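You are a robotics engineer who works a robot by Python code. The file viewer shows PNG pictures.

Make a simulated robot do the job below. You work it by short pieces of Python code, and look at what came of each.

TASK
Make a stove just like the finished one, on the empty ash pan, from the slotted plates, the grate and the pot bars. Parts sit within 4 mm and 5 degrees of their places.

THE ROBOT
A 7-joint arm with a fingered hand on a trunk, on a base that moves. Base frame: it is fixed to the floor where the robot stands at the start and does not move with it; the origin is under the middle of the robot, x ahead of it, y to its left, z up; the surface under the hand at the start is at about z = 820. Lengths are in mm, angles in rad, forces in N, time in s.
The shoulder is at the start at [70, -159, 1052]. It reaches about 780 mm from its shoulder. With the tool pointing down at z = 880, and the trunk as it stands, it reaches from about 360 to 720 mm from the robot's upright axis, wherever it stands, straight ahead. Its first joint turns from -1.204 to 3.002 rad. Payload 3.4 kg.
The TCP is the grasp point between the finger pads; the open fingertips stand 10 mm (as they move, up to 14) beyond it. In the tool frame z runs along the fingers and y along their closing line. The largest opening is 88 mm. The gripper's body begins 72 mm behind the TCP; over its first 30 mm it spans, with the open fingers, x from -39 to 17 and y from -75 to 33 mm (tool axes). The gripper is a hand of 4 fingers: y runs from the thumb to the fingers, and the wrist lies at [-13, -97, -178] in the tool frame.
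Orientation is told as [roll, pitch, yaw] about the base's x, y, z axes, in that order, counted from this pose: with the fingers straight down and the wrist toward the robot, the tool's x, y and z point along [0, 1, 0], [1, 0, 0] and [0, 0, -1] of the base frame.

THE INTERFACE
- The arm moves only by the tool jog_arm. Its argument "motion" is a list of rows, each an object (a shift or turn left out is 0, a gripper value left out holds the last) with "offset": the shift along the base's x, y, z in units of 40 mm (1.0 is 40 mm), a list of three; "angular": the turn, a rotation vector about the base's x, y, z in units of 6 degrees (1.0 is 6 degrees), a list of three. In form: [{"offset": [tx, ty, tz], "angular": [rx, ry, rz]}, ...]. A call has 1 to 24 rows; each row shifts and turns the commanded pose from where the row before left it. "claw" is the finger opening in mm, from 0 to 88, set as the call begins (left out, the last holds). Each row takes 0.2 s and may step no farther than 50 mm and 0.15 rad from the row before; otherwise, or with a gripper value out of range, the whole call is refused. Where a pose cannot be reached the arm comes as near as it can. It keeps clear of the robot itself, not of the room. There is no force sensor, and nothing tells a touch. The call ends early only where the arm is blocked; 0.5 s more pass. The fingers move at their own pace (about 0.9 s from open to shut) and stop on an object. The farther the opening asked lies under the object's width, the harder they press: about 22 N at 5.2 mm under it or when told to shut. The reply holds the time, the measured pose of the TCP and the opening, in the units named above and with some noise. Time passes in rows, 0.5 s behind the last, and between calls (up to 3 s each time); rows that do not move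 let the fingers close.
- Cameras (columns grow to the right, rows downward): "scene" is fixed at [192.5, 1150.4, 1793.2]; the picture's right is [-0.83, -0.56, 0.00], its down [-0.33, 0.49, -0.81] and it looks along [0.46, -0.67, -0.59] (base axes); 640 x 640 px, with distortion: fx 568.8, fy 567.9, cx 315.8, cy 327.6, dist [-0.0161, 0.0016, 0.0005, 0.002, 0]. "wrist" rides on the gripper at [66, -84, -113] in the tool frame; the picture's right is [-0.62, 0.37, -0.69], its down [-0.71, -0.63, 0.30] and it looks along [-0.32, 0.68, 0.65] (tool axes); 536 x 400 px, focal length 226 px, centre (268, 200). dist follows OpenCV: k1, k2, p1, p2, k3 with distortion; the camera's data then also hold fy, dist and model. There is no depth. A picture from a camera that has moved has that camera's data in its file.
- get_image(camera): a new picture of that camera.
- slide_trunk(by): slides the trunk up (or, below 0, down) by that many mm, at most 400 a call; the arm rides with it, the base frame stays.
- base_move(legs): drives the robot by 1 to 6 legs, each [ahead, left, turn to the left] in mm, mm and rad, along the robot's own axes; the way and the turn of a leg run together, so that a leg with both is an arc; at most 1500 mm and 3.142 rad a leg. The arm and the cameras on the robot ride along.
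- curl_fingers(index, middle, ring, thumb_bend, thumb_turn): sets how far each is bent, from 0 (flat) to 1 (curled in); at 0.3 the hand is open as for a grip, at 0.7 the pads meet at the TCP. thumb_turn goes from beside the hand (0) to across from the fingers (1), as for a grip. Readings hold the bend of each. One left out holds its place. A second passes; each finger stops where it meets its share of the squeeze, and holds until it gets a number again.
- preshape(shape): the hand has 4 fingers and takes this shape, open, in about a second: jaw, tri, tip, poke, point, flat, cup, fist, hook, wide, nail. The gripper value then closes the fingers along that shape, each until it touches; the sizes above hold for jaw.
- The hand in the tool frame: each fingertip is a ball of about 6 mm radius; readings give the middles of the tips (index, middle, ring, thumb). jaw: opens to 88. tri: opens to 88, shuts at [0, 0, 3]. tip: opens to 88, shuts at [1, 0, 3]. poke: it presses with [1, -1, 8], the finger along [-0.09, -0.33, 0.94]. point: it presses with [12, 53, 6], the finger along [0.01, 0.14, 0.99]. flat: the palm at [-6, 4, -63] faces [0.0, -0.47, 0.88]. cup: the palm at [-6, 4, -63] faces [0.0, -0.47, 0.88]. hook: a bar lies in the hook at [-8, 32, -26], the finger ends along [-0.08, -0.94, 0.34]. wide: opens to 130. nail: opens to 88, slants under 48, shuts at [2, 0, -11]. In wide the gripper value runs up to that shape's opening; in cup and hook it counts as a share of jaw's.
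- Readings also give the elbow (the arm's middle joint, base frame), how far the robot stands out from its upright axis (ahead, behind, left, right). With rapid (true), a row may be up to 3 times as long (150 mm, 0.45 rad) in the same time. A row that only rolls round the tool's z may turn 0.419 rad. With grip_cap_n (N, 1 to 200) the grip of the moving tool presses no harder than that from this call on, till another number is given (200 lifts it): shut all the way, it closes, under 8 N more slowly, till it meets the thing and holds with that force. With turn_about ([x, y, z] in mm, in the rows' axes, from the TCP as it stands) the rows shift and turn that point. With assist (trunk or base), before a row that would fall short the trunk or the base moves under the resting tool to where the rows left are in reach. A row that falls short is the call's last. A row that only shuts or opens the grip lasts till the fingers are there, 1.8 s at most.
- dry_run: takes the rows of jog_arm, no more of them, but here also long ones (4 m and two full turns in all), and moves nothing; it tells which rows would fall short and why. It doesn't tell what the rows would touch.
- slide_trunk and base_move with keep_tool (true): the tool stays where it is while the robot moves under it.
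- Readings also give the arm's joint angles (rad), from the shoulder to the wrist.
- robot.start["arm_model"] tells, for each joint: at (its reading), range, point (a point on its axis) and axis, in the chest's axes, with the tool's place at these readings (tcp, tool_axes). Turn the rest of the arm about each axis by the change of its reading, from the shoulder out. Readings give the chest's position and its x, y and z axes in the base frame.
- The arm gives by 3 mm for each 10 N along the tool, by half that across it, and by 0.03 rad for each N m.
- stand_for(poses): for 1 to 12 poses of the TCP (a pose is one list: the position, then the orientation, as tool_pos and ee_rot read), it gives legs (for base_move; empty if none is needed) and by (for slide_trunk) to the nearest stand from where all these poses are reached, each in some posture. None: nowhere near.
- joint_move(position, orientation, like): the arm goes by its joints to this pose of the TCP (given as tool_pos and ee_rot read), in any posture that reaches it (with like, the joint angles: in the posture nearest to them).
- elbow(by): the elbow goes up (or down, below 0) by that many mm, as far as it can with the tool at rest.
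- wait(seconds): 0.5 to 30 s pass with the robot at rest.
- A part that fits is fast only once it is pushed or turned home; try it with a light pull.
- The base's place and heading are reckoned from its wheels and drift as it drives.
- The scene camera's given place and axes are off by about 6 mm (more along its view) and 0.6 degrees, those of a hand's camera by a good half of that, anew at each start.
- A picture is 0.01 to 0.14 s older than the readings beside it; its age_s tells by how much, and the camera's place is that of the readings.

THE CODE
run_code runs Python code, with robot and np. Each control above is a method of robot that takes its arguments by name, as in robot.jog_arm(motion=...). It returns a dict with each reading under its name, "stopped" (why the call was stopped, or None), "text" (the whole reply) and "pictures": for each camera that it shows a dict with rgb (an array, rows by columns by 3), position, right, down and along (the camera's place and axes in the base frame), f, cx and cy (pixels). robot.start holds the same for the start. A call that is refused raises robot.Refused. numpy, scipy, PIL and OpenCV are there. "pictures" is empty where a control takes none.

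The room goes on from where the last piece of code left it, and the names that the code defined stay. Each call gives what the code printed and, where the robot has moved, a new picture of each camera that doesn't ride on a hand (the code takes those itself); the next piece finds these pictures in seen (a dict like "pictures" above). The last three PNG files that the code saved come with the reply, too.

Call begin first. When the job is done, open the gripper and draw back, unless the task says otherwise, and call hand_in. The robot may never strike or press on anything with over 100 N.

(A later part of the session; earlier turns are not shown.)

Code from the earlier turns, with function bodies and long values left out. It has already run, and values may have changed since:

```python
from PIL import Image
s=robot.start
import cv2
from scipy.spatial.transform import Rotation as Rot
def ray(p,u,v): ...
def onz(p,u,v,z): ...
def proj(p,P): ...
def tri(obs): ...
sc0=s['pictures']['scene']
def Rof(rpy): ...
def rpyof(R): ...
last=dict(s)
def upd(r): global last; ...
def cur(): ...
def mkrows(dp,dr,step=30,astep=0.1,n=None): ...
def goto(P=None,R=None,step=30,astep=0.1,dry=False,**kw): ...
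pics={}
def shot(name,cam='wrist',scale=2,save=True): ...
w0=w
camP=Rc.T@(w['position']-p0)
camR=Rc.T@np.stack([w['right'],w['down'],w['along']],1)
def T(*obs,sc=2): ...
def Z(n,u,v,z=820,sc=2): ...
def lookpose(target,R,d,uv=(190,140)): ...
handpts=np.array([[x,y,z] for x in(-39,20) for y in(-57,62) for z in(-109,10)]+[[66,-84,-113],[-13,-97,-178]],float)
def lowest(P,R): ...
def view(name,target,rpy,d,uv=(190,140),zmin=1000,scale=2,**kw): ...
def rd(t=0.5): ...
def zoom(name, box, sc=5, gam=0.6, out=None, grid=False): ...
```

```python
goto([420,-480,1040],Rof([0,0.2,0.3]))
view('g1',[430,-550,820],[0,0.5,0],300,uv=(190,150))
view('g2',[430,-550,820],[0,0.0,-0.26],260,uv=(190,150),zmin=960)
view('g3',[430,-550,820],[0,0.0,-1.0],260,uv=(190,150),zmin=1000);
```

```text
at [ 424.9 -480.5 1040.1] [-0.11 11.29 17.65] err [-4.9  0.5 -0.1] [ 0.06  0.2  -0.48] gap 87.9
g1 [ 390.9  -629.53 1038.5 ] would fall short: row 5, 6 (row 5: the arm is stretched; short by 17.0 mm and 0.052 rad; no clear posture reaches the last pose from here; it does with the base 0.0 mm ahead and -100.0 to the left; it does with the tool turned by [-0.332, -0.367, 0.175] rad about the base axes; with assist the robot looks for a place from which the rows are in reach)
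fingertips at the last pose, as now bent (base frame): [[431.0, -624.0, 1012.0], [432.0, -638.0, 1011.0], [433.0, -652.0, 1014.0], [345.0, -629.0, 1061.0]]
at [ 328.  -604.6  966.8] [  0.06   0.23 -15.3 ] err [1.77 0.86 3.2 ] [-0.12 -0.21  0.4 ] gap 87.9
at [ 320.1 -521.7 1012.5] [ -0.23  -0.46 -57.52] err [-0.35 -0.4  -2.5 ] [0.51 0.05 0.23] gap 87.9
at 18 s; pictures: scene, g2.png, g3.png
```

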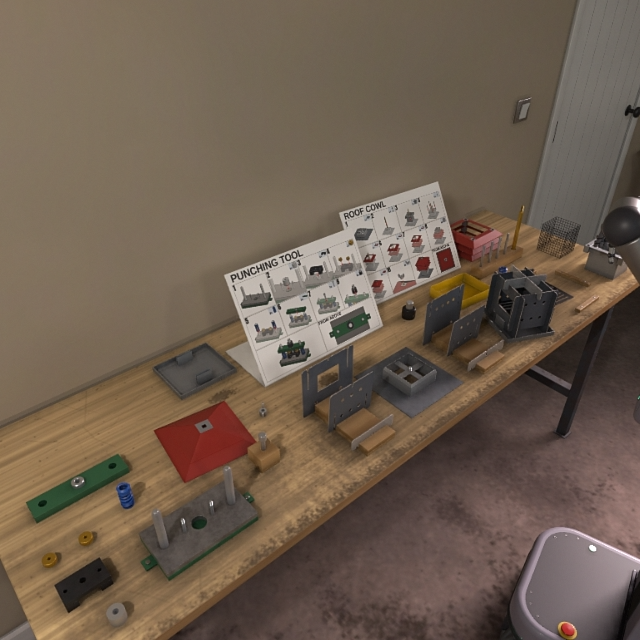

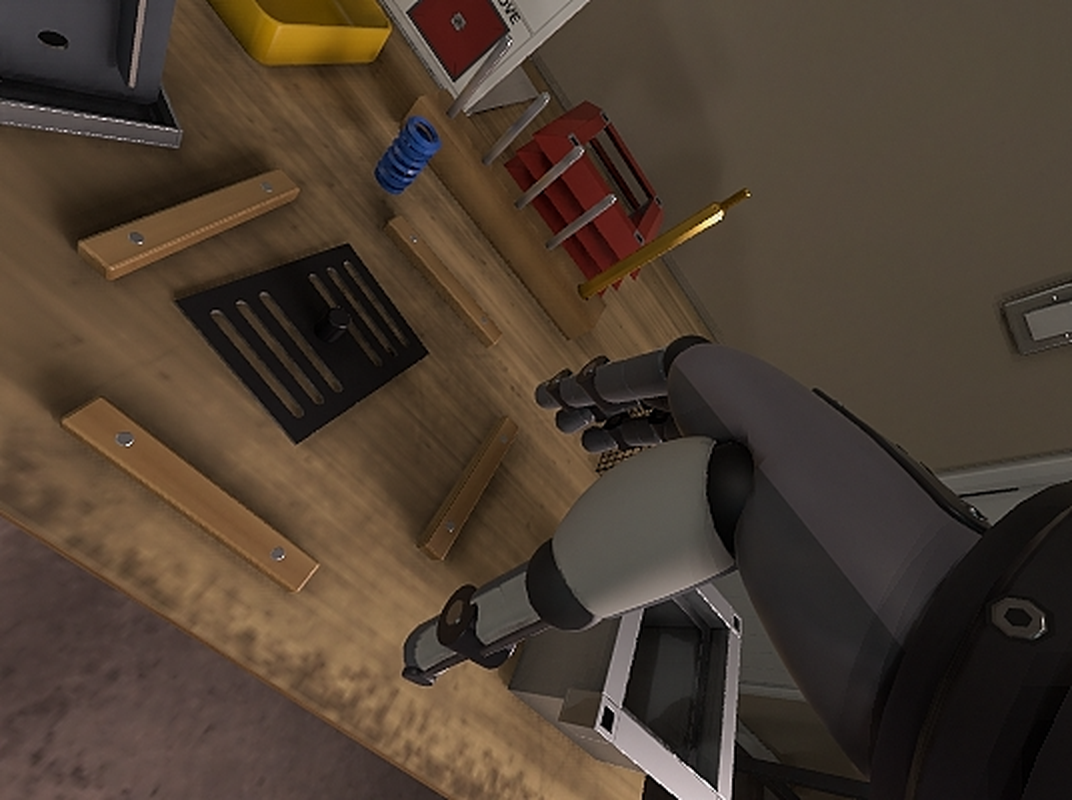

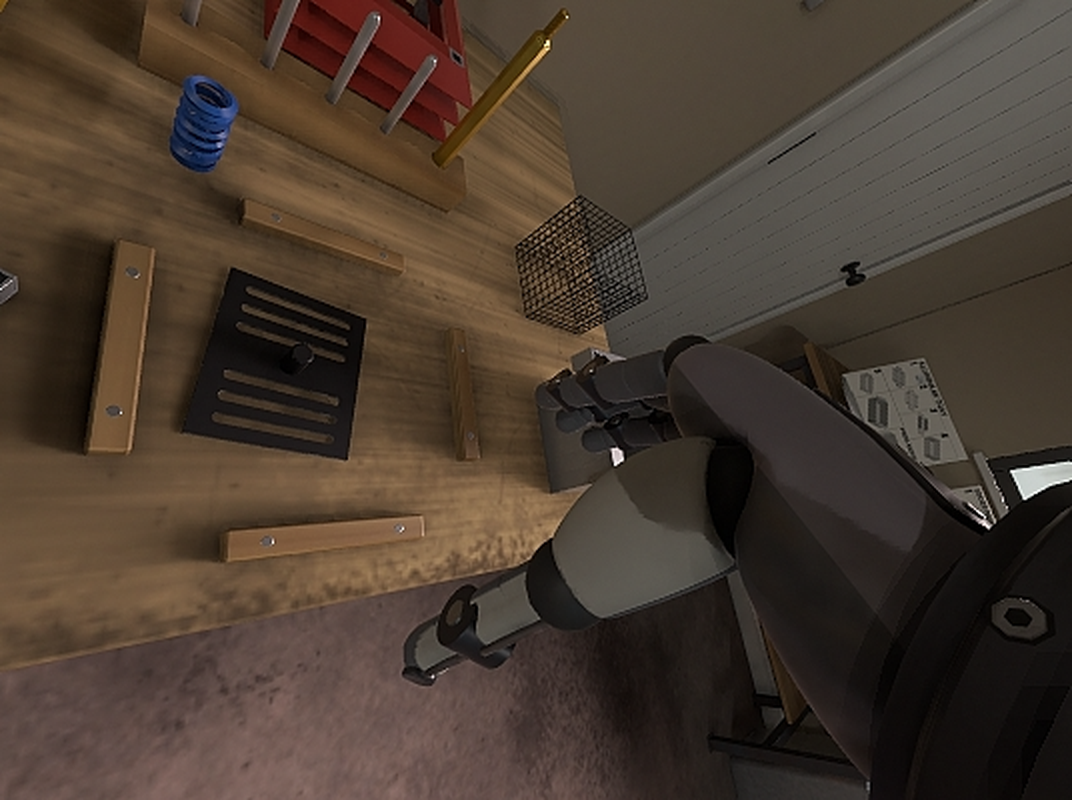

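```python
pics['w0']=dict(w0);pics['w0']['tool']=(np.array(s['tool_pos']),Rof(s['ee_rot']))
def CR(p): return np.stack([p['right'],p['down'],p['along']],1)
for n,p in pics.items():
    P,R=p['tool'];print(n,R.T@(p['position']-P),np.degrees(Rot.from_matrix(camR.T@R.T@CR(p)).as_rotvec()),p['f'])
print(last['text'])
for u,v in [(176,299),(349,243),(429,352),(296,443)]: print(Z('g2',u,v,822))
for u,v in [(183,432),(232,268),(367,319),(348,460)]: print(Z('g3',u,v,822))
print(T(('g2',338,319),('g3',303,353),('s1',473,513)))
print(cv2.__version__, hasattr(cv2,'SIFT_create'))
import os,time; print(os.cpu_count())
```

```text
s1 [  66.2   -83.43 -111.61] [-0.05  0.06 -0.01] 225.8
w0 [  65.83  -84.39 -111.47] [0. 0. 0.] 225.8
s2 [  65.86  -81.8  -113.09] [-0.15  0.05  0.09] 225.8
s3 [  66.96  -84.04 -112.94] [-0.06  0.    0.08] 225.8
s4 [  64.94  -82.89 -111.75] [-0.18 -0.02  0.16] 225.8
g2 [  65.15  -82.2  -112.01] [-0.08  0.09 -0.09] 225.8
g3 [  67.09  -84.73 -112.45] [-0.25  0.01 -0.13] 225.8
t: 17.8
tool_pos: [320.1, -521.7, 1012.5]
ee_rot: [-0.004, -0.008, -1.004]
finger_gap: 87.9
shape: jaw
bend: [0.3, 0.3, 0.3, 0.3, 0.97]
fingertips: [[4.7, 48.8, 2.5], [-9.0, 50.0, 3.1], [-23.1, 49.6, 0.2], [0.6, -49.7, 0.8]]
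joint angles: [2.368, -0.11, -1.449, 1.955, -1.784, 0.831, 2.185]
elbow: [269.0, -155.4, 1250.7]
joints allow a turn about the tool's z of: [0.524, -2.618]
trunk travel left (down, up): [-675.0, 165.0]
robot x, y, heading: [0.6, 0.9, 0.0]
stands out: [360.0, 225.0, 225.0, 587.0]
chest position: [0.4, -2.5, 1051.1]
chest axes: [[1.0, 0.0, -0.0004], [0.0, 1.0, 0.0014], [0.0004, -0.0014, 1.0]]
[ 400.44 -479.75  822.  ]
[ 502.09 -526.87  822.  ]
[ 465.57 -608.68  822.  ]
[ 362.25 -562.27  822.  ]
[ 400.28 -474.42  822.  ]
[ 502.73 -521.23  822.  ]
[ 466.15 -604.8   822.  ]
[ 362.59 -558.29  822.  ]
(array([ 433.72, -544.6 ,  839.38]), [0.6, 2.7, 1.4])
4.12.0 True
2
at 18 s; pictures: none, as the robot has not moved
```

```python
goto([330,-450,1060],Rof([0,0,-0.8]))
view('s5',[466,-322,930],[0,0.0,-0.8],250,uv=(190,140),zmin=1010)
view('s6',[466,-322,930],[0,0.0,-1.4],250,uv=(190,140),zmin=1020)
view('s7',[466,-322,930],[-0.3,0.2,-1.0],230,uv=(190,140),zmin=1020);
```

```text
at [ 328.1 -450.3 1063.5] [  0.     0.17 -45.72] err [ 1.9  0.3 -3.5] [-0.12 -0.12 -0.11] gap 87.9
at [ 350.3 -327.4 1018.1] [  0.     0.34 -45.84] err [-1.64  5.08  1.9 ] [-0.25 -0.24  0.  ] gap 87.9
s6 [ 368.97 -256.01 1030.  ] would fall short: row 1, 2, 3, 4, 5, 6, 7 (row 1: the arm would meet the robot's body; short by 5.0 mm and 0.035 rad; another posture of the arm reaches the last pose; with assist the robot looks for a place from which the rows are in reach)
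fingertips at the last pose, as now bent (base frame): [[382.0, -304.0, 1029.0], [368.0, -307.0, 1028.0], [354.0, -310.0, 1031.0], [359.0, -207.0, 1029.0]]
at [ 385.3 -314.6 1047.8] [-17.07  11.12 -57.01] err [ 1.51  1.99 -0.33] [ 0.23  0.28 -0.26] gap 87.9
at 25 s; pictures: scene, s5.png, s7.png
```

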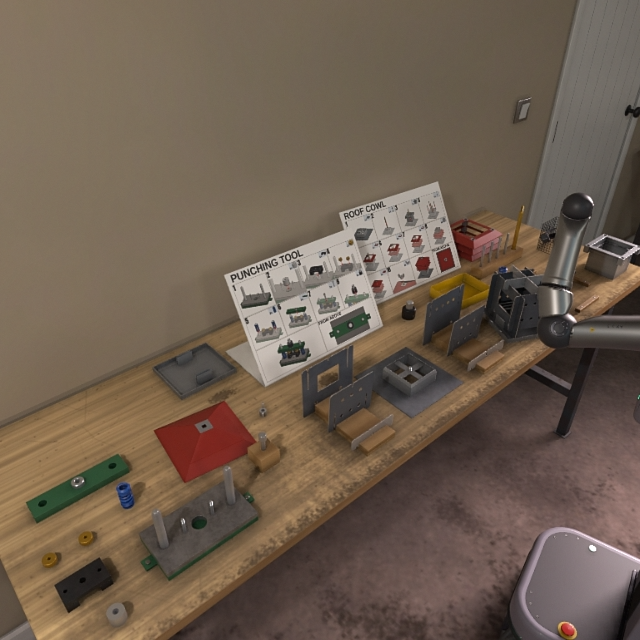

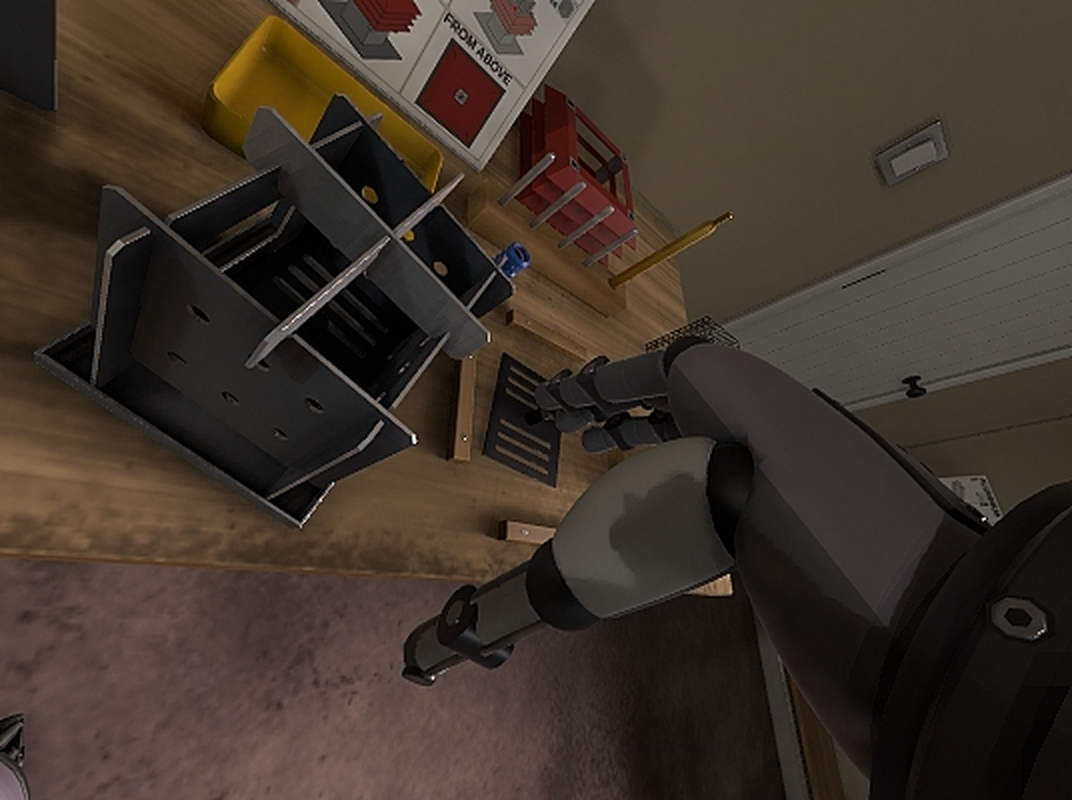

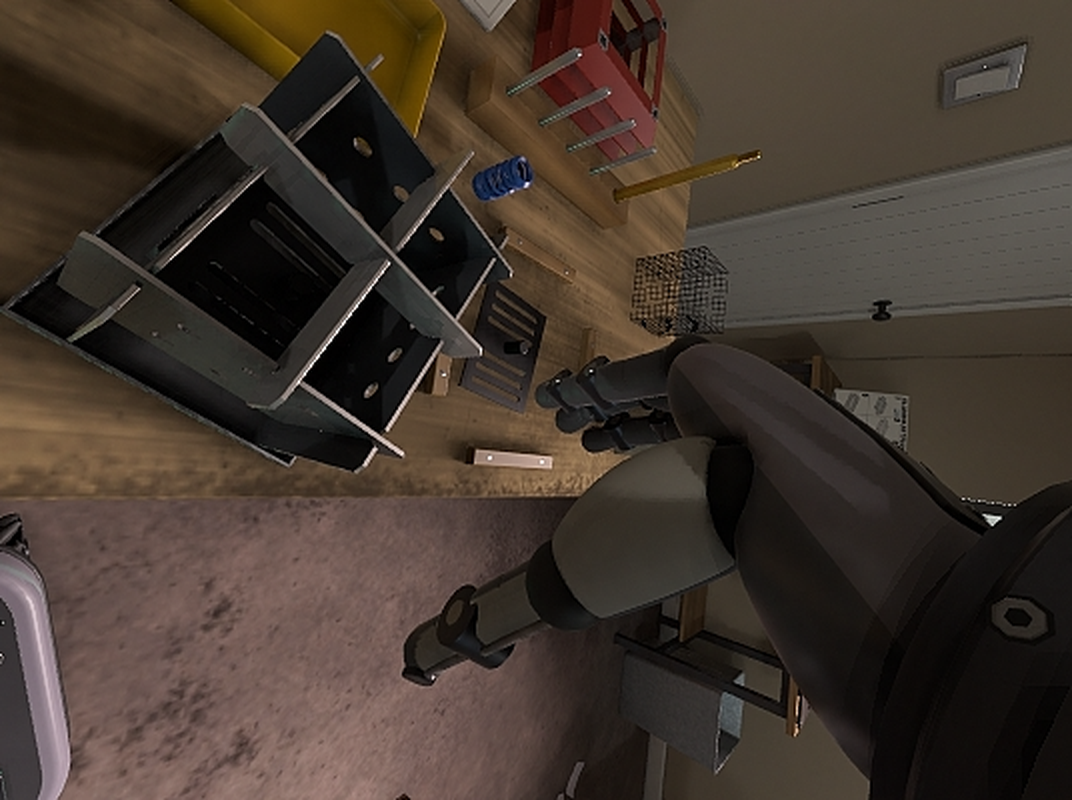

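```python
print(last['text'])
print(proj(sc0,[last['elbow'],last['tool_pos'],[70,-159,1052],[0,0,1052]]))
Image.fromarray(seen['scene']['rgb']).crop((440,160,640,400)).resize((1000,1200),Image.LANCZOS).save('a.png')
```

```text
t: 24.4
tool_pos: [385.3, -314.6, 1047.8]
ee_rot: [-0.298, 0.194, -0.995]
finger_gap: 87.9
shape: jaw
bend: [0.3, 0.3, 0.3, 0.3, 0.97]
fingertips: [[4.7, 48.8, 2.5], [-9.0, 50.0, 3.1], [-23.1, 49.6, 0.2], [0.6, -49.7, 0.8]]
joint angles: [1.297, -0.386, -2.566, 1.929, -1.644, 1.96, 2.566]
elbow: [332.4, -70.5, 1007.4]
joints allow a turn about the tool's z of: [0.0, -0.524]
trunk travel left (down, up): [-675.0, 165.0]
robot x, y, heading: [0.6, 0.9, 0.0]
stands out: [448.0, 225.0, 225.0, 379.0]
chest position: [0.9, -0.3, 1053.5]
chest axes: [[1.0, 0.0, -0.0007], [0.0, 1.0, 0.0009], [0.0007, -0.0009, 1.0]]
[[558.32 325.77]
 [567.34 262.37]
 [694.9  329.28]
 [725.33 380.32]]
at 25 s; pictures: a.png
```

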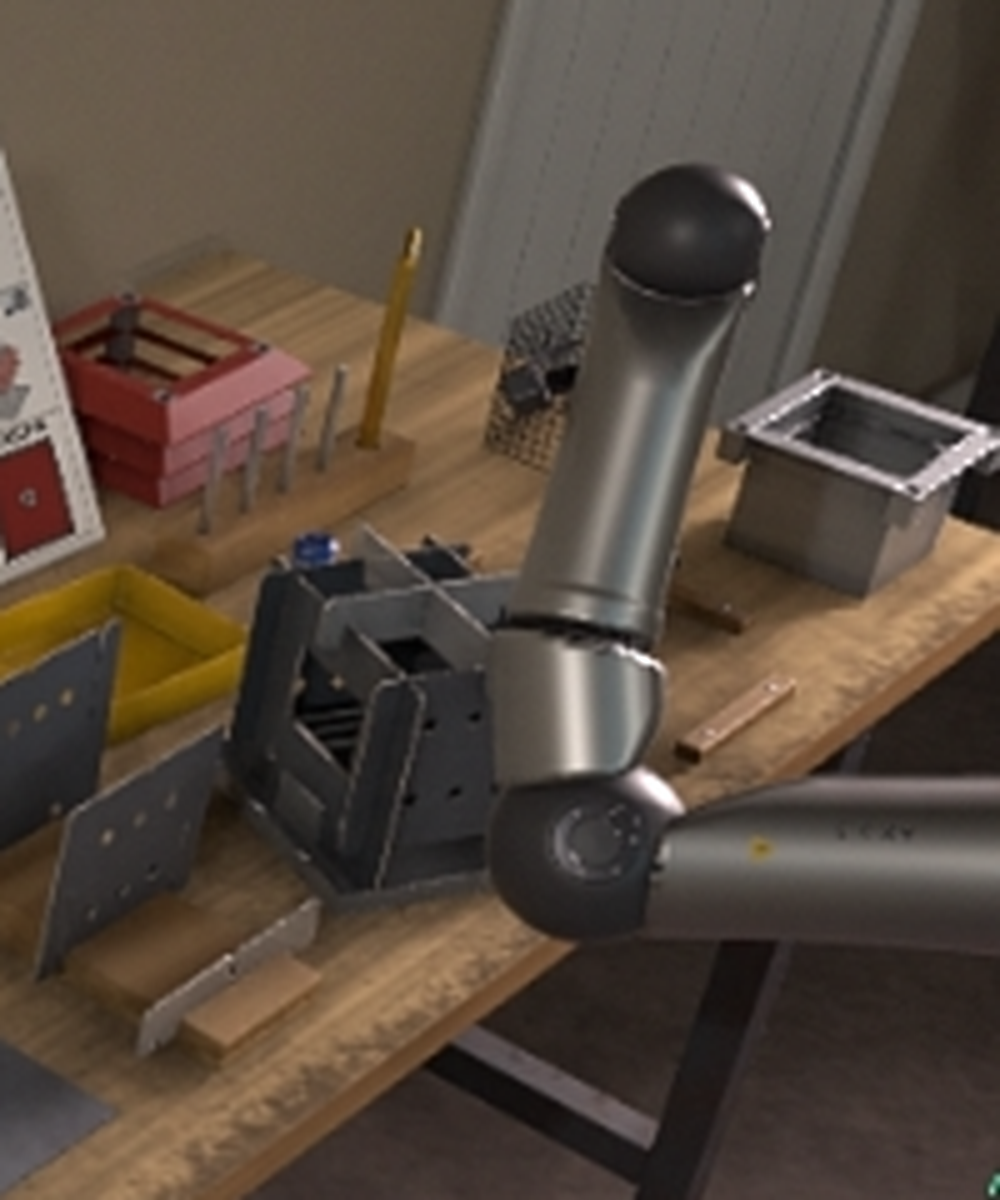

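```python
AM=s['arm_model'];q0=np.array(AM['at']);AX=np.array(AM['axis']);PT=np.array(AM['point']);QR=np.array(AM['range'])
AX=AX/np.linalg.norm(AX,axis=1)[:,None]
TA=np.array(AM['tool_axes']).T
def fk(q):
    R=np.eye(3);t=np.zeros(3);pts=[]
    for i in range(7):
        pts.append(R@PT[i]+t)
        Ri=Rot.from_rotvec(AX[i]*(q[i]-q0[i])).as_matrix()
        t=t+R@(PT[i]-Ri@PT[i]);R=R@Ri
    return R@np.array(AM['tcp'])+t,R@TA,np.array(pts)
def chest(): return np.array(last['chest position']),np.array(last['chest axes']).T
cp,cR=chest();P,R,pts=fk(last['joint angles']);print(cp+cR@P,rpyof(cR@R),pts@cR.T+cp)
from scipy.optimize import least_squares
def ik(P,R,qi,cp=None,cR=None,wq=0.5):
    if cp is None: cp,cR=chest()
    Pl=cR.T@(np.array(P)-cp);Rl=cR.T@R;qi=np.clip(np.array(qi,float),QR[:,0]+1e-3,QR[:,1]-1e-3)
    def f(q):
        p,r,_=fk(q);return np.r_[p-Pl,200*Rot.from_matrix(r@Rl.T).as_rotvec(),wq*(q-qi)]
    o=least_squares(f,qi,bounds=(QR[:,0],QR[:,1]));q=o.x
    pts=fk(q)[2]@cR.T+cp
    return q,np.linalg.norm(o.fun[:6]),pts[3]
for qi in ([2.4,0.3,-1,1.2,-2,1.5,1.5],[1.0,1.0,0,1.5,0,0,0],[1.5,1.0,-0.5,1.5,-1,1,1],[1,1,0,1.5,1,-1,-1]):
    for rpy in ([0,0,0],[0,0,1.3]):
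        print(rpy,ik([500,-150,1000],Rof(rpy),qi))
r=upd(robot.elbow(by=150));print(r['text'])
```

```text
[ 385.05 -312.17 1048.39] [-0.3   0.19 -1.  ] [[  70.5   -91.3  1053.77]
 [  70.53 -158.   1053.79]
 [ 145.3  -126.42 1032.68]
 [ 332.1   -67.12 1005.07]
 [ 368.14 -118.63 1079.95]
 [ 384.94 -238.66 1237.48]
 [ 387.45 -266.12 1189.92]]
[0, 0, 0] (array([ 2.9 , -0.4 , -0.27,  2.01, -2.06,  0.53,  2.26]), np.float64(0.005357473393401233), array([ 158.66,  -55.75, 1300.45]))
[0, 0, 1.3] (array([ 2.55, -0.24, -0.55,  1.58, -2.  ,  1.43,  1.09]), np.float64(0.0017932671626635435), array([ 245.11, -105.32, 1267.81]))
[0, 0, 0] (array([ 2.42,  0.97,  0.99,  2.01,  1.5 ,  1.15, -2.12]), np.float64(0.00651355952641828), array([ 200.06, -374.66, 1177.65]))
[0, 0, 1.3] (array([ 2.44,  0.86,  0.74,  1.58, -0.52, -1.07, -0.99]), np.float64(0.0020857979499327084), array([ 214.34, -356.96, 1190.87]))
[0, 0, 0] (array([ 2.9 , -0.4 , -0.27,  2.01, -2.06,  0.53,  2.26]), np.float64(0.009718236058219502), array([ 158.67,  -55.75, 1300.45]))
[0, 0, 1.3] (array([ 2.52, -0.28, -0.6 ,  1.58, -1.95,  1.48,  1.07]), np.float64(0.0020280348635972807), array([ 249.14,  -95.08, 1261.63]))
[0, 0, 0] (array([ 2.93, -0.29, -0.19,  2.01,  0.89, -0.44, -0.75]), np.float64(0.0037069923350097145), array([ 154.06,  -83.42, 1311.71]))
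[0, 0, 1.3] (array([ 2.68,  0.44,  0.14,  1.58,  0.22, -1.  , -1.51]), np.float64(0.002476116569952813), array([ 208.68, -272.41, 1270.32]))
t: 25.3
tool_pos: [385.6, -314.6, 1047.8]
ee_rot: [-0.295, 0.195, -0.995]
finger_gap: 87.9
shape: jaw
bend: [0.3, 0.3, 0.3, 0.3, 0.97]
fingertips: [[4.7, 48.8, 2.5], [-9.0, 50.0, 3.1], [-23.1, 49.6, 0.2], [0.6, -49.7, 0.8]]
joint angles: [1.299, -0.386, -2.564, 1.927, -1.642, 1.96, 2.566]
elbow: [332.4, -70.5, 1007.4]
out of reach, approached as far as the arm can: row 1
trunk travel left (down, up): [-675.0, 165.0]
robot x, y, heading: [0.6, 0.9, 0.0]
stands out: [448.0, 225.0, 225.0, 379.0]
chest position: [0.9, -0.2, 1053.5]
chest axes: [[1.0, 0.0, -0.0007], [0.0, 1.0, 0.0008], [0.0007, -0.0008, 1.0]]
at 25 s; pictures: scene
```

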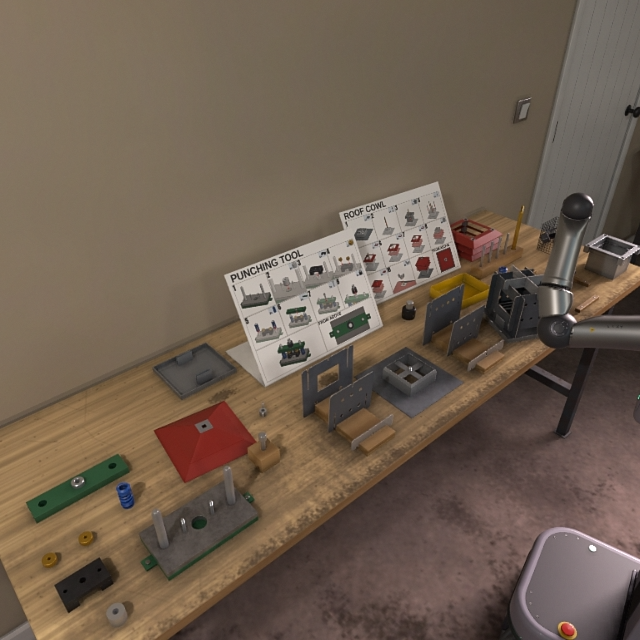

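```python
r=upd(robot.slide_trunk(by=150));print(r['text'])
rng=np.random.default_rng(0)
def margin(q): return np.min(np.minimum(q-QR[:,0],QR[:,1]-q))
def postures(P,R,n=40,cp=None,cR=None,top=8):
    out=[]
    for i in range(n):
        q,e,el=ik(P,R,rng.uniform(QR[:,0],QR[:,1]),cp,cR)
        if e<0.5: out.append((margin(q),q,el))
    out.sort(key=lambda t:-t[0]);res=[]
    for o in out:
        if all(np.abs(o[1]-x[1]).max()>0.4 for x in res): res.append(o)
    return res[:top]
for P,rpy in (([500,-200,1000],[0,0,0]),([500,-200,1000],[0,0,1.57]),([450,-300,1150],[0,0,0])):
    print(P,rpy)
    for m,q,el in postures(P,Rof(rpy)): print('  ',round(m,2),q,el)
```

```text
t: 27.8
tool_pos: [384.9, -314.4, 1196.4]
ee_rot: [-0.299, 0.196, -0.993]
finger_gap: 87.9
shape: jaw
bend: [0.3, 0.3, 0.3, 0.3, 0.97]
fingertips: [[4.7, 48.8, 2.5], [-9.0, 50.0, 3.1], [-23.1, 49.6, 0.2], [0.6, -49.7, 0.8]]
joint angles: [1.309, -0.393, -2.555, 1.923, -1.653, 1.953, 2.562]
elbow: [334.6, -67.6, 1157.6]
trunk travel left (down, up): [-825.0, 15.0]
robot x, y, heading: [0.6, 0.9, 0.0]
stands out: [448.0, 225.0, 225.0, 379.0]
chest position: [0.6, -1.0, 1201.0]
chest axes: [[1.0, 0.0, -0.0007], [0.0, 1.0, 0.0007], [0.0007, -0.0007, 1.0]]
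[500, -200, 1000] [0, 0, 0]
   0.43 [ 1.05  1.19  2.09  2.08  0.93  1.25 -2.25] [ 186.93 -409.29 1149.9 ]
   0.43 [ 1.46  1.23  1.61  2.08  0.99  1.13 -2.16] [ 189.09 -413.24 1189.55]
   0.43 [ 2.23  1.1   0.72  2.08  1.08  0.87 -1.98] [ 197.23 -399.21 1272.63]
   0.43 [ 1.75  1.22  1.28  2.08 -2.12 -1.05  1.04] [ 191.06 -412.19 1215.56]
   0.4 [ 2.56  0.67  0.2   2.08 -2.05 -0.45  1.51] [ 216.   -326.88 1373.15]
   0.4 [ 0.98  1.18  2.17  2.08 -2.22 -1.27  0.87] [ 186.59 -407.76 1142.26]
   0.38 [ 2.59  0.13 -0.11  2.08 -0.4   0.16  0.24] [ 240.49 -196.93 1421.8 ]
   0.37 [ 2.6   0.28 -0.03  2.08  0.48  0.17 -0.75] [ 233.43 -238.05 1416.1 ]
[500, -200, 1000] [0, 0, 1.57]
   0.84 [ 1.82  1.02  1.14  1.46 -0.77 -1.17 -1.37] [ 236.98 -383.04 1231.72]
   0.77 [ 2.2   0.79  0.49  1.46 -0.27 -1.02 -1.67] [ 251.53 -348.46 1302.21]
   0.69 [1.53 1.05 1.55 1.46 2.17 1.28 1.87] [ 233.67 -387.39 1194.5 ]
   0.66 [ 2.3   0.54  0.13  1.46  0.19 -1.01 -1.97] [ 269.03 -299.2  1342.02]
   0.51 [ 2.26  0.11 -0.33  1.46 -2.28  1.22  0.77] [ 301.44 -198.01 1356.41]
   0.49 [1.82 1.02 1.14 1.46 2.37 1.17 1.77] [ 237.01 -383.02 1231.69]
   0.19 [ 0.98  0.92  2.37  1.46 -1.36 -1.57 -1.14] [ 234.94 -369.78 1115.46]
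   0.0 [-1.15  2.18 -2.26  1.46  2.53  1.1   1.68] [ 240.87 -374.97 1257.42]
[450, -300, 1150] [0, 0, 0]
   0.46 [ 1.59  1.51  1.99  2.05 -1.7  -1.4   0.54] [ 112.57 -436.39 1213.6 ]
   0.46 [ 2.29  1.51  1.26  2.05 -1.68 -1.36  0.55] [ 108.26 -436.43 1223.2 ]
   0.41 [ 2.42  1.51  1.13  2.05  1.47  1.35 -2.59] [ 107.49 -436.38 1225.12]
   0.34 [-0.52  1.64 -2.22  2.05 -1.66 -1.34  0.55] [ 105.85 -436.24 1228.8 ]
   0.22 [-0.93  1.63 -1.79  2.05 -1.68 -1.37  0.55] [ 108.74 -436.43 1222.1 ]
   0.15 [ 2.79 -0.25 -0.74  2.05  1.25 -0.78 -1.42] [ 184.9  -106.85 1452.76]
   0.12 [ 2.85  1.49  0.68  2.05  1.49  1.32 -2.59] [ 103.55 -435.91 1234.51]
   0.0 [ 2.62 -0.4  -0.92  2.05 -1.72  0.99  1.66] [ 217.83  -70.29 1423.71]
at 28 s; pictures: scene
```

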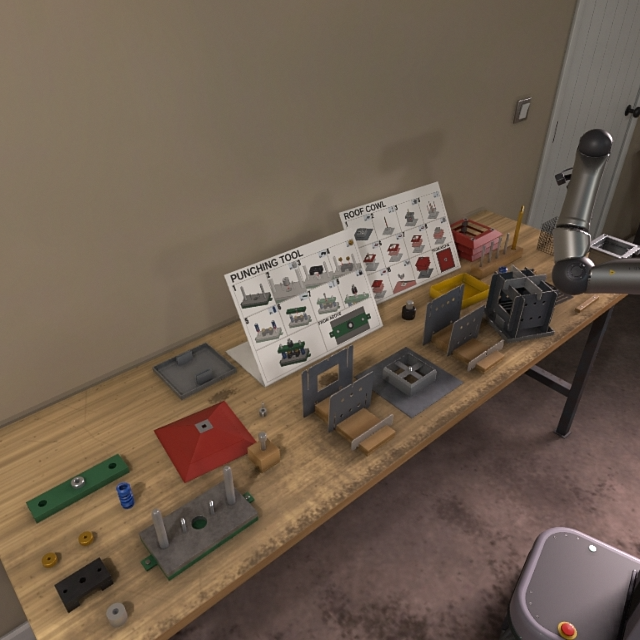

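```python
P=[470,-260,1190];R=Rof([0,0,0.3])
q,e,el=ik(P,R,[1.8,1.3,1.4,2.0,-1.7,-1.2,0.4]);print(q,e,el)
r=upd(robot.joint_move(position=P,orientation=[0,0,0.3],like=list(map(float,q))));print(r['text'])
```

```text
[ 2.03  1.36  1.61  1.9  -1.49 -1.37  0.28] 0.0006925902024163749 [ 147.89 -426.02 1240.91]
t: 35.7
tool_pos: [469.6, -259.9, 1190.2]
ee_rot: [-0.001, -0.002, 0.3]
finger_gap: 87.9
shape: jaw
bend: [0.3, 0.3, 0.3, 0.3, 0.97]
fingertips: [[4.7, 48.8, 2.5], [-9.0, 50.0, 3.1], [-23.1, 49.6, 0.2], [0.6, -49.7, 0.8]]
joint angles: [2.105, 1.351, 1.534, 1.899, -1.478, -1.367, 0.283]
elbow: [147.5, -430.1, 1242.4]
trunk travel left (down, up): [-825.0, 15.0]
robot x, y, heading: [0.6, 0.9, 0.0]
stands out: [535.0, 225.0, 225.0, 491.0]
chest position: [-0.6, -0.7, 1199.1]
chest axes: [[1.0, 0.0, -0.0003], [0.0, 1.0, 0.0017], [0.0003, -0.0017, 1.0]]
at 36 s; pictures: scene
```

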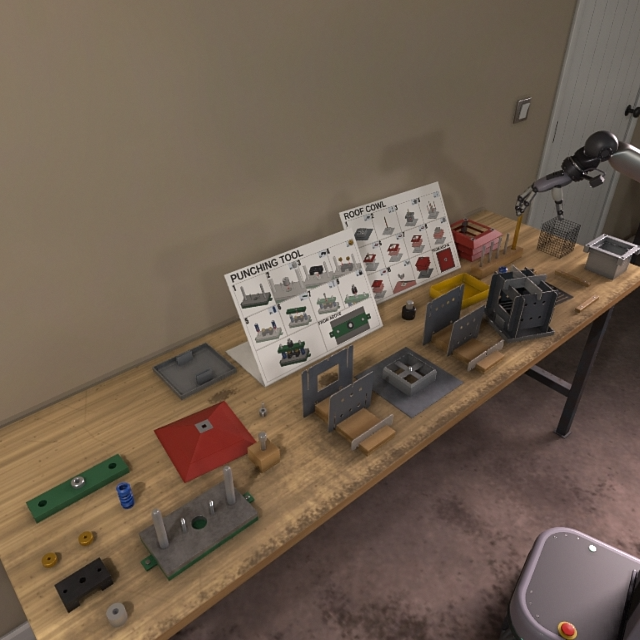

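```python
def st(): print('q',last['joint angles'],'elbow',last['elbow'],'chest',last['chest position'],'base',last['robot x, y, heading'])
view('r1',[560,-130,880],[0,0.0,0.0],290,uv=(190,140),zmin=1010);st()
view('r2',[560,-130,880],[0,0.0,0.8],290,uv=(190,140),zmin=1010);st()
view('r3',[560,-130,880],[0,0.5,0.3],290,uv=(190,140),zmin=1010);st()
```

```text
at [ 453.1 -215.6 1019.5] [-0.06  0.06  0.  ] err [-1.17 -1.77  0.5 ] [ 0.06 -0.06 -0.  ] gap 87.9
q [1.88, 1.396, 1.244, 2.267, -2.075, -1.126, 0.997] elbow [146.0, -427.7, 1211.5] chest [-0.5, -0.5, 1199.2] base [0.6, 0.9, 0.0]
at [ 547.4 -269.7 1020.5] [ 0.34  0.11 45.78] err [-0.02  1.31 -0.5 ] [-0.16 -0.33  0.06] gap 87.9
q [1.716, 1.178, 1.375, 1.489, -1.152, -0.962, -0.616] elbow [199.0, -405.9, 1213.2] chest [1.4, -1.8, 1200.5] base [0.6, 0.9, 0.0]
at [ 542.6 -228.3 1048.9] [-0.17 28.82 17.25] err [ 0.42  1.59 -0.4 ] [ 0.19 -0.12 -0.14] gap 87.9
q [1.881, 0.822, 1.243, 1.332, -1.374, -1.388, 0.173] elbow [272.3, -346.0, 1257.6] chest [1.1, -2.1, 1202.0] base [0.6, 0.9, 0.0]
at 43 s; pictures: scene, r1.png, r2.png, r3.png
```

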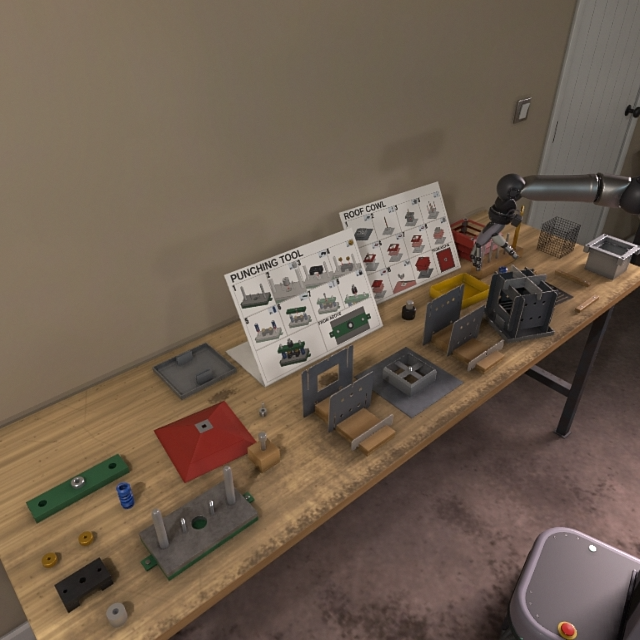

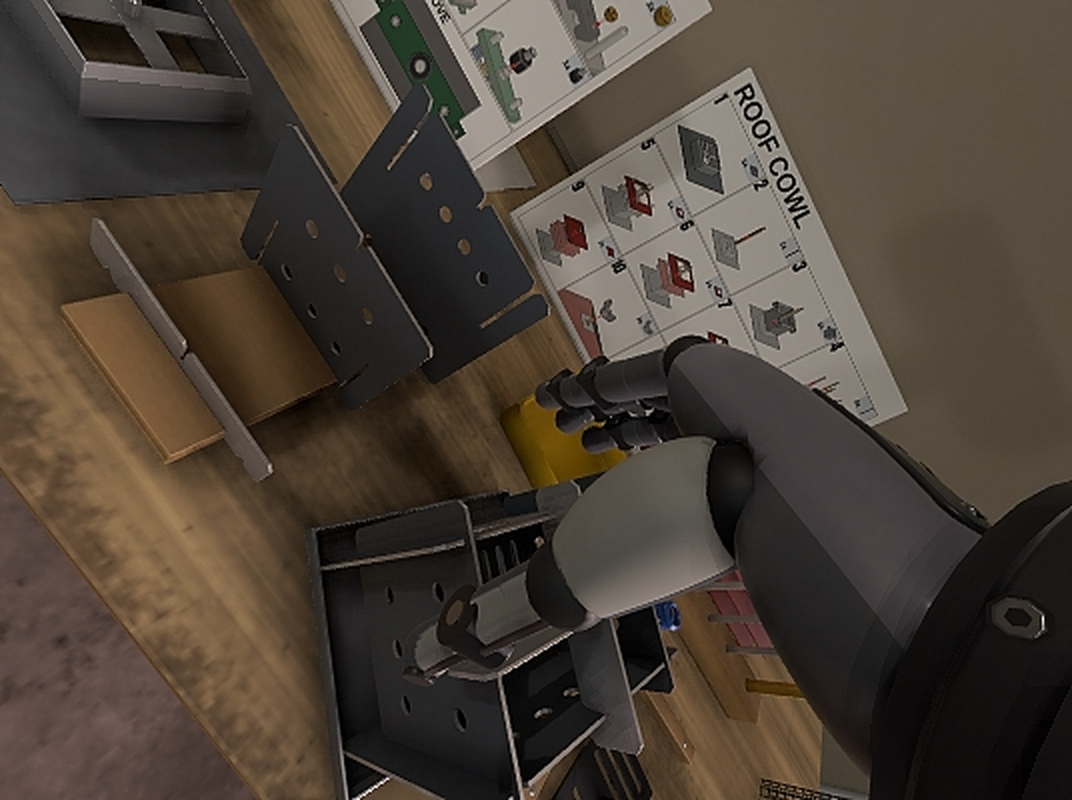

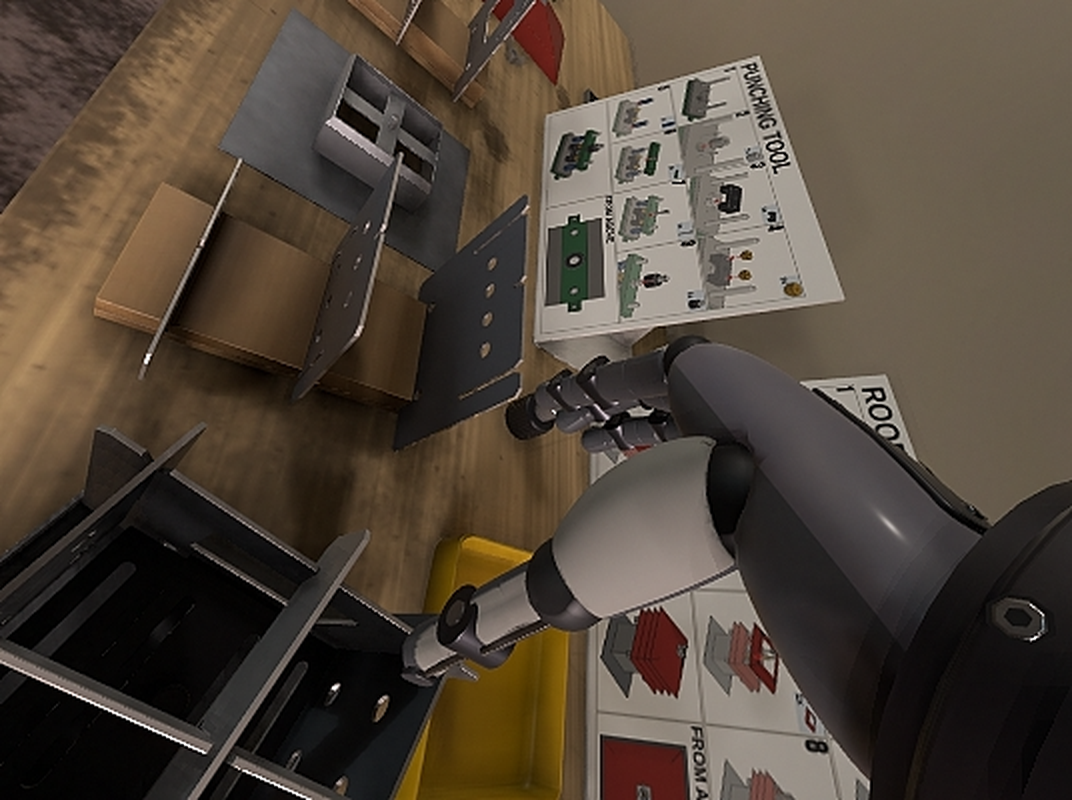

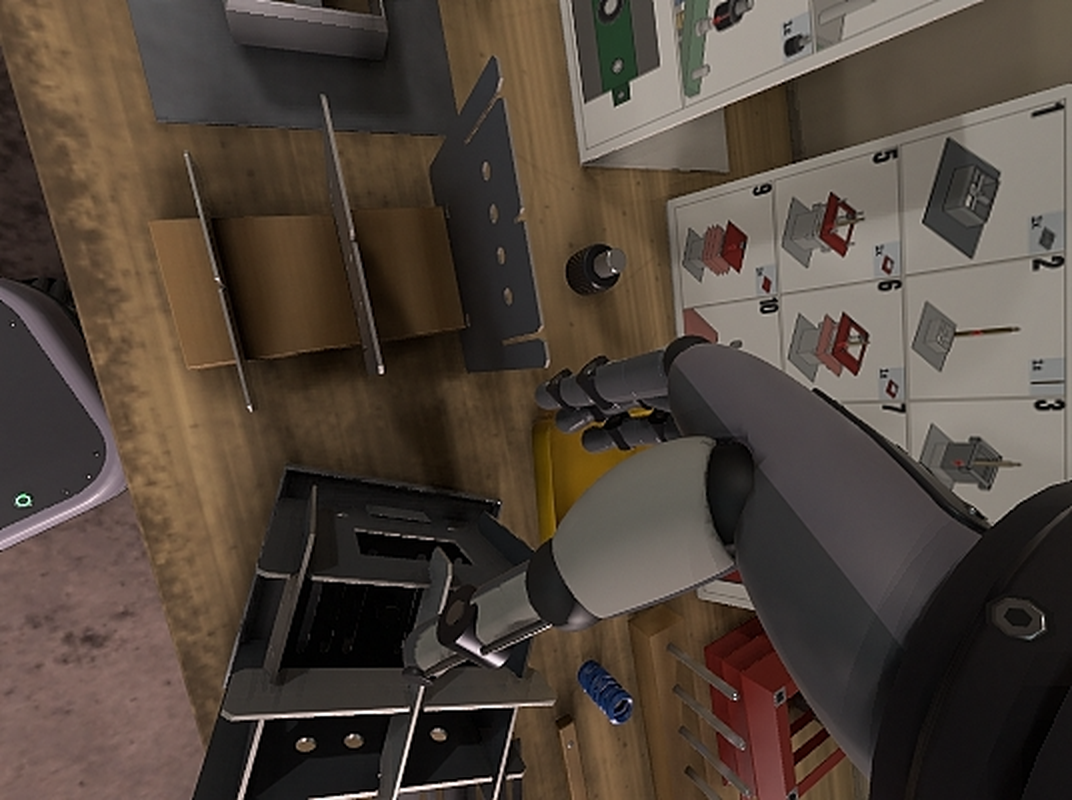

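```python
import itertools,scipy.sparse as sp
handpoly=np.array([(525,385),(600,345),(680,325),(760,345),(830,380),(990,500),(1072,470),(1072,800),(860,800),(830,745),(740,590),(600,635),(540,650),(500,680),(410,700),(390,660),(410,620),(450,580),(520,555),(545,505),(575,460),(540,430)])/2
hmask=np.full((400,536),255,np.uint8);cv2.fillPoly(hmask,[handpoly.astype(np.int32)],0)
sift=cv2.SIFT_create(contrastThreshold=0.015)
def feats(n,mask=None):
    p=pics[n]
    if 'kp' not in p:
        g=cv2.cvtColor(p['rgb'],cv2.COLOR_RGB2GRAY);g=((g/255.)**0.7*255).astype(np.uint8)
        g=cv2.resize(g,None,fx=2,fy=2,interpolation=cv2.INTER_CUBIC)
        m=cv2.resize(hmask if mask is None else mask,None,fx=2,fy=2,interpolation=cv2.INTER_NEAREST)
        k,d=sift.detectAndCompute(g,m)
        d=np.sqrt(d/d.sum(1,keepdims=True))
        p['kp']=(np.array([x.pt for x in k])-0.25+0.5)/2-0.5;p['des']=d
    return p['kp'],p['des']
def rays(p,uv):
    c=np.c_[(uv[:,0]-p['cx'])/p['f'],(uv[:,1]-p['cy'])/p['f'],np.ones(len(uv))]
    d=c@CR(p).T;return d/np.linalg.norm(d,axis=1)[:,None]
def match(a,b,tol=5):
    ka,da=feats(a);kb,db=feats(b)
    S=da@db.T;j=S.argmax(1);i2=S.argmax(0)
    srt=np.sort(S,1)[:,-2:];dist=np.sqrt(np.maximum(2-2*srt,0))
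    ok=(i2[j]==np.arange(len(j)))&(dist[:,1]<0.8*dist[:,0])
    out=[]
    for i in np.nonzero(ok)[0]:
        X,e=tri([(pics[a],*ka[i]),(pics[b],*kb[j[i]])])
        if max(e)<tol and (X-pics[a]['position'])@pics[a]['along']>60 and np.linalg.norm(X-pics[a]['position'])<1500: out.append((i,j[i]))
    return out
def tracks(names):
    par={}
    def find(x):
        while par.setdefault(x,x)!=x: x=par[x]
        return x
    for a,b in itertools.combinations(names,2):
        m=match(a,b)
        if len(m)>=6:
            for i,j in m: par[find((a,i))]=find((b,j))
    g={}
    for x in list(par): g.setdefault(find(x),[]).append(x)
    out=[]
    for t in g.values():
        if len(set(n for n,i in t))!=len(t): continue
        ob=[(n,*pics[n]['kp'][i]) for n,i in t]
        X,e=tri([(pics[n],u,v) for n,u,v in ob])
        if max(e)<6: out.append((X,ob))
    return out
names=list(pics);t0=time.time()
TR=tracks(names);print(len(TR),sum(len(o) for X,o in TR),time.time()-t0)
from collections import Counter
print(Counter(n for X,o in TR for n,_,_ in o))
```

```text
3618 8993 77.19538140296936
Counter({'s1': 1397, 'w0': 1142, 's3': 1086, 'r1': 876, 's2': 805, 'r3': 638, 's5': 574, 's4': 550, 's7': 535, 'g3': 523, 'r2': 518, 'g2': 349})
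at 43 s; pictures: none, as the robot has not moved
```

```python
def skew(v): 
    K=np.zeros(v.shape[:-1]+(3,3));K[...,0,1]=-v[...,2];K[...,0,2]=v[...,1];K[...,1,0]=v[...,2];K[...,1,2]=-v[...,0];K[...,2,0]=-v[...,1];K[...,2,1]=v[...,0];return K
def orth(R):
    U,_,V=np.linalg.svd(R);return U@V
def ba(names,TR,src='cam',sp_=1.0,sr=0.003,it=12,he0=None,fixhe=False,freef=True,sig=0.35,verbose=True):
    N=len(names);ix={n:i for i,n in enumerate(names)}
    ci=np.array([ix[n] for X,o in TR for n,u,v in o]);pi=np.array([k for k,(X,o) in enumerate(TR) for _ in o]);uv=np.array([[u,v] for X,o in TR for n,u,v in o])
    X=np.array([x for x,o in TR])
    if src=='cam': GP=np.array([pics[n]['position'] for n in names],float);GR=np.array([orth(CR(pics[n])) for n in names])
    else: GP=np.array([pics[n]['tool'][0]+pics[n]['tool'][1]@camP for n in names]);GR=np.array([pics[n]['tool'][1]@orth(camR) for n in names])
    he=np.zeros(6) if he0 is None else he0[:6].copy()
    intr=np.array([225.8,268,200.]) if he0 is None else he0[6:].copy()
    C=GP+GR@he[:3];Rm=GR@Rot.from_rotvec(he[3:]).as_matrix()
    for k in range(it):
        c=np.einsum('nji,nj->ni',Rm[ci],X[pi]-C[ci]);x=c[:,:2]/c[:,2:]
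        r=intr[0]*x+intr[1:]-uv
        e=np.linalg.norm(r,axis=1);s_=max(sig,3*0.6**k);w=1/(1+(e/(2*s_))**2)/sig**2
        Jc=np.zeros((len(c),2,3));Jc[:,0,0]=Jc[:,1,1]=intr[0]/c[:,2];Jc[:,:,2]=-intr[0]*x/c[:,2:]
        JX=Jc@Rm[ci].transpose(0,2,1);Jp=np.concatenate([-JX,Jc@skew(c)],2)
        Ji=np.zeros((len(c),2,3));Ji[:,:,0]=x;Ji[:,0,1]=1;Ji[:,1,2]=1
        M=6*N+9;m=len(c)
        rows=np.repeat(np.arange(2*m),9);cols=np.concatenate([np.broadcast_to((6*ci[:,None]+np.arange(6))[:,None,:],(m,2,6)),np.broadcast_to(6*N+6+np.arange(3),(m,2,3))],2).ravel()
        sw=np.sqrt(w)[:,None,None]
        A=sp.csr_matrix(((np.concatenate([Jp,Ji],2)*sw).ravel(),(rows,cols)),shape=(2*m,M))
        B=sp.csr_matrix(((JX*sw).ravel(),(np.repeat(np.arange(2*m),3),np.broadcast_to((3*pi[:,None]+np.arange(3))[:,None,:],(m,2,3)).ravel())),shape=(2*m,3*len(X)))
        rr=(r*sw[:,0]).ravel()
        V=np.zeros((len(X),3,3));np.add.at(V,pi,(JX*sw).transpose(0,2,1)@(JX*sw));V+=np.eye(3)*1e-4
        Vi=sp.bsr_matrix((np.linalg.inv(V),np.arange(len(X)),np.arange(len(X)+1)))
        W=(A.T@B).tocsr();H=(A.T@A).toarray()-(W@Vi@W.T).toarray();gb=B.T@rr;g=A.T@rr-W@(Vi@gb)
        for i in range(N):
            J=np.zeros((6,M));J[:3,6*i:6*i+3]=np.eye(3)/sp_;J[:3,6*N:6*N+3]=-GR[i]/sp_
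            J[3:,6*i+3:6*i+6]=np.eye(3)/sr;J[3:,6*N+3:6*N+6]=-np.eye(3)/sr
            res=np.r_[(C[i]-GP[i]-GR[i]@he[:3])/sp_,(Rot.from_matrix(GR[i].T@Rm[i]).as_rotvec()-he[3:])/sr]
            H+=J.T@J;g+=J.T@res
        pr=np.r_[[5]*3,[0.01]*3,[3,1,1] if freef else [1e-5]*3]
        if fixhe: H[6*N:,6*N:]+=np.eye(9)*1e14
        else:
            H[6*N:,6*N:]+=np.diag(1/pr**2);g[6*N:]+=np.r_[he,intr-([225.8,268,200] if he0 is None else he0[6:])]/pr**2
        d=-np.linalg.solve(H,g);dX=-(Vi@(gb+W.T@d)).reshape(-1,3)
        X=X+dX;dd=d[:6*N].reshape(N,6);C=C+dd[:,:3];Rm=Rm@Rot.from_rotvec(dd[:,3:]).as_matrix();he+=d[6*N:6*N+6];intr+=d[6*N+6:]
    if verbose:
        print('median px',np.median(e),'he',he[:3],np.degrees(he[3:]),'intr',intr,'sd',np.sqrt(np.diag(np.linalg.inv(H))[6*N:6*N+3]))
        for i,n in enumerate(names): print('  ',n,C[i]-GP[i]-GR[i]@he[:3],np.degrees(Rm[i]@(Rot.from_matrix(GR[i].T@Rm[i]).as_rotvec()-he[3:])))
    return dict(C=C,R=Rm,X=X,he=np.r_[he,intr],names=names,e=e,pi=pi)
B1=ba(names,TR,'cam');B2=ba(names,TR,'tool')
```

```text
median px 0.11244378795778365 he [ 1.53 -3.31  3.35] [ 0.19 -0.07  0.33] intr [225.71 267.49 199.4 ] sd [0.85 0.56 0.87]
   s1 [ 0.1  -0.07  0.38] [0.01 0.08 0.04]
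   w0 [ 0.58 -0.12 -0.06] [ 0.01 -0.04 -0.01]
   s2 [-0.61  0.55  0.18] [-0.01  0.01  0.08]
   s3 [ 0.39 -0.14  0.33] [ 0.05  0.1  -0.  ]
   s4 [ 0.3  -0.18 -0.45] [ 0.03 -0.08  0.07]
   g2 [-0.84  0.75  0.74] [0.05 0.02 0.  ]
   g3 [-0.29 -0.33 -0.75] [-0.02 -0.09  0.04]
   s5 [-0.57 -0.88  0.37] [0.05 0.11 0.03]
   s7 [ 0.81  0.17 -0.51] [-0.06 -0.09 -0.09]
   r1 [-0.   -0.16 -0.1 ] [ 0.01 -0.12 -0.05]
   r2 [-0.19  0.22 -0.67] [0.03 0.04 0.01]
   r3 [0.33 0.19 0.55] [-0.12 -0.   -0.02]
median px 0.11255763378559 he [ 3.22 -3.94  2.12] [-0.01 -0.01  0.41] intr [225.72 267.49 199.4 ] sd [0.85 0.57 0.87]
   s1 [-0.75 -0.18 -0.12] [0.03 0.03 0.05]
   w0 [-0.23 -0.56 -0.53] [ 0.04 -0.09  0.06]
   s2 [ 0.1  -0.14 -0.08] [ 0.01 -0.   -0.05]
   s3 [-0.14  0.58  1.37] [ 0.11  0.06 -0.03]
   s4 [ 0.65 -0.28 -0.54] [ 0.05  0.03 -0.1 ]
   g2 [-0.15 -0.62  1.  ] [-0.07  0.01  0.05]
   g3 [-0.27  0.28 -0.16] [-0.    0.1   0.02]
   s5 [1.06 0.21 0.43] [-0.02 -0.02 -0.01]
   s7 [ 0.05  0.33 -0.57] [ 0.12 -0.08 -0.02]
   r1 [-0.02 -0.78  0.76] [ 0.04 -0.01 -0.02]
   r2 [-0.21  0.4  -0.35] [-0.11 -0.12 -0.  ]
   r3 [-0.09  0.78 -1.19] [-0.07 -0.05  0.01]
at 43 s; pictures: none, as the robot has not moved
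```

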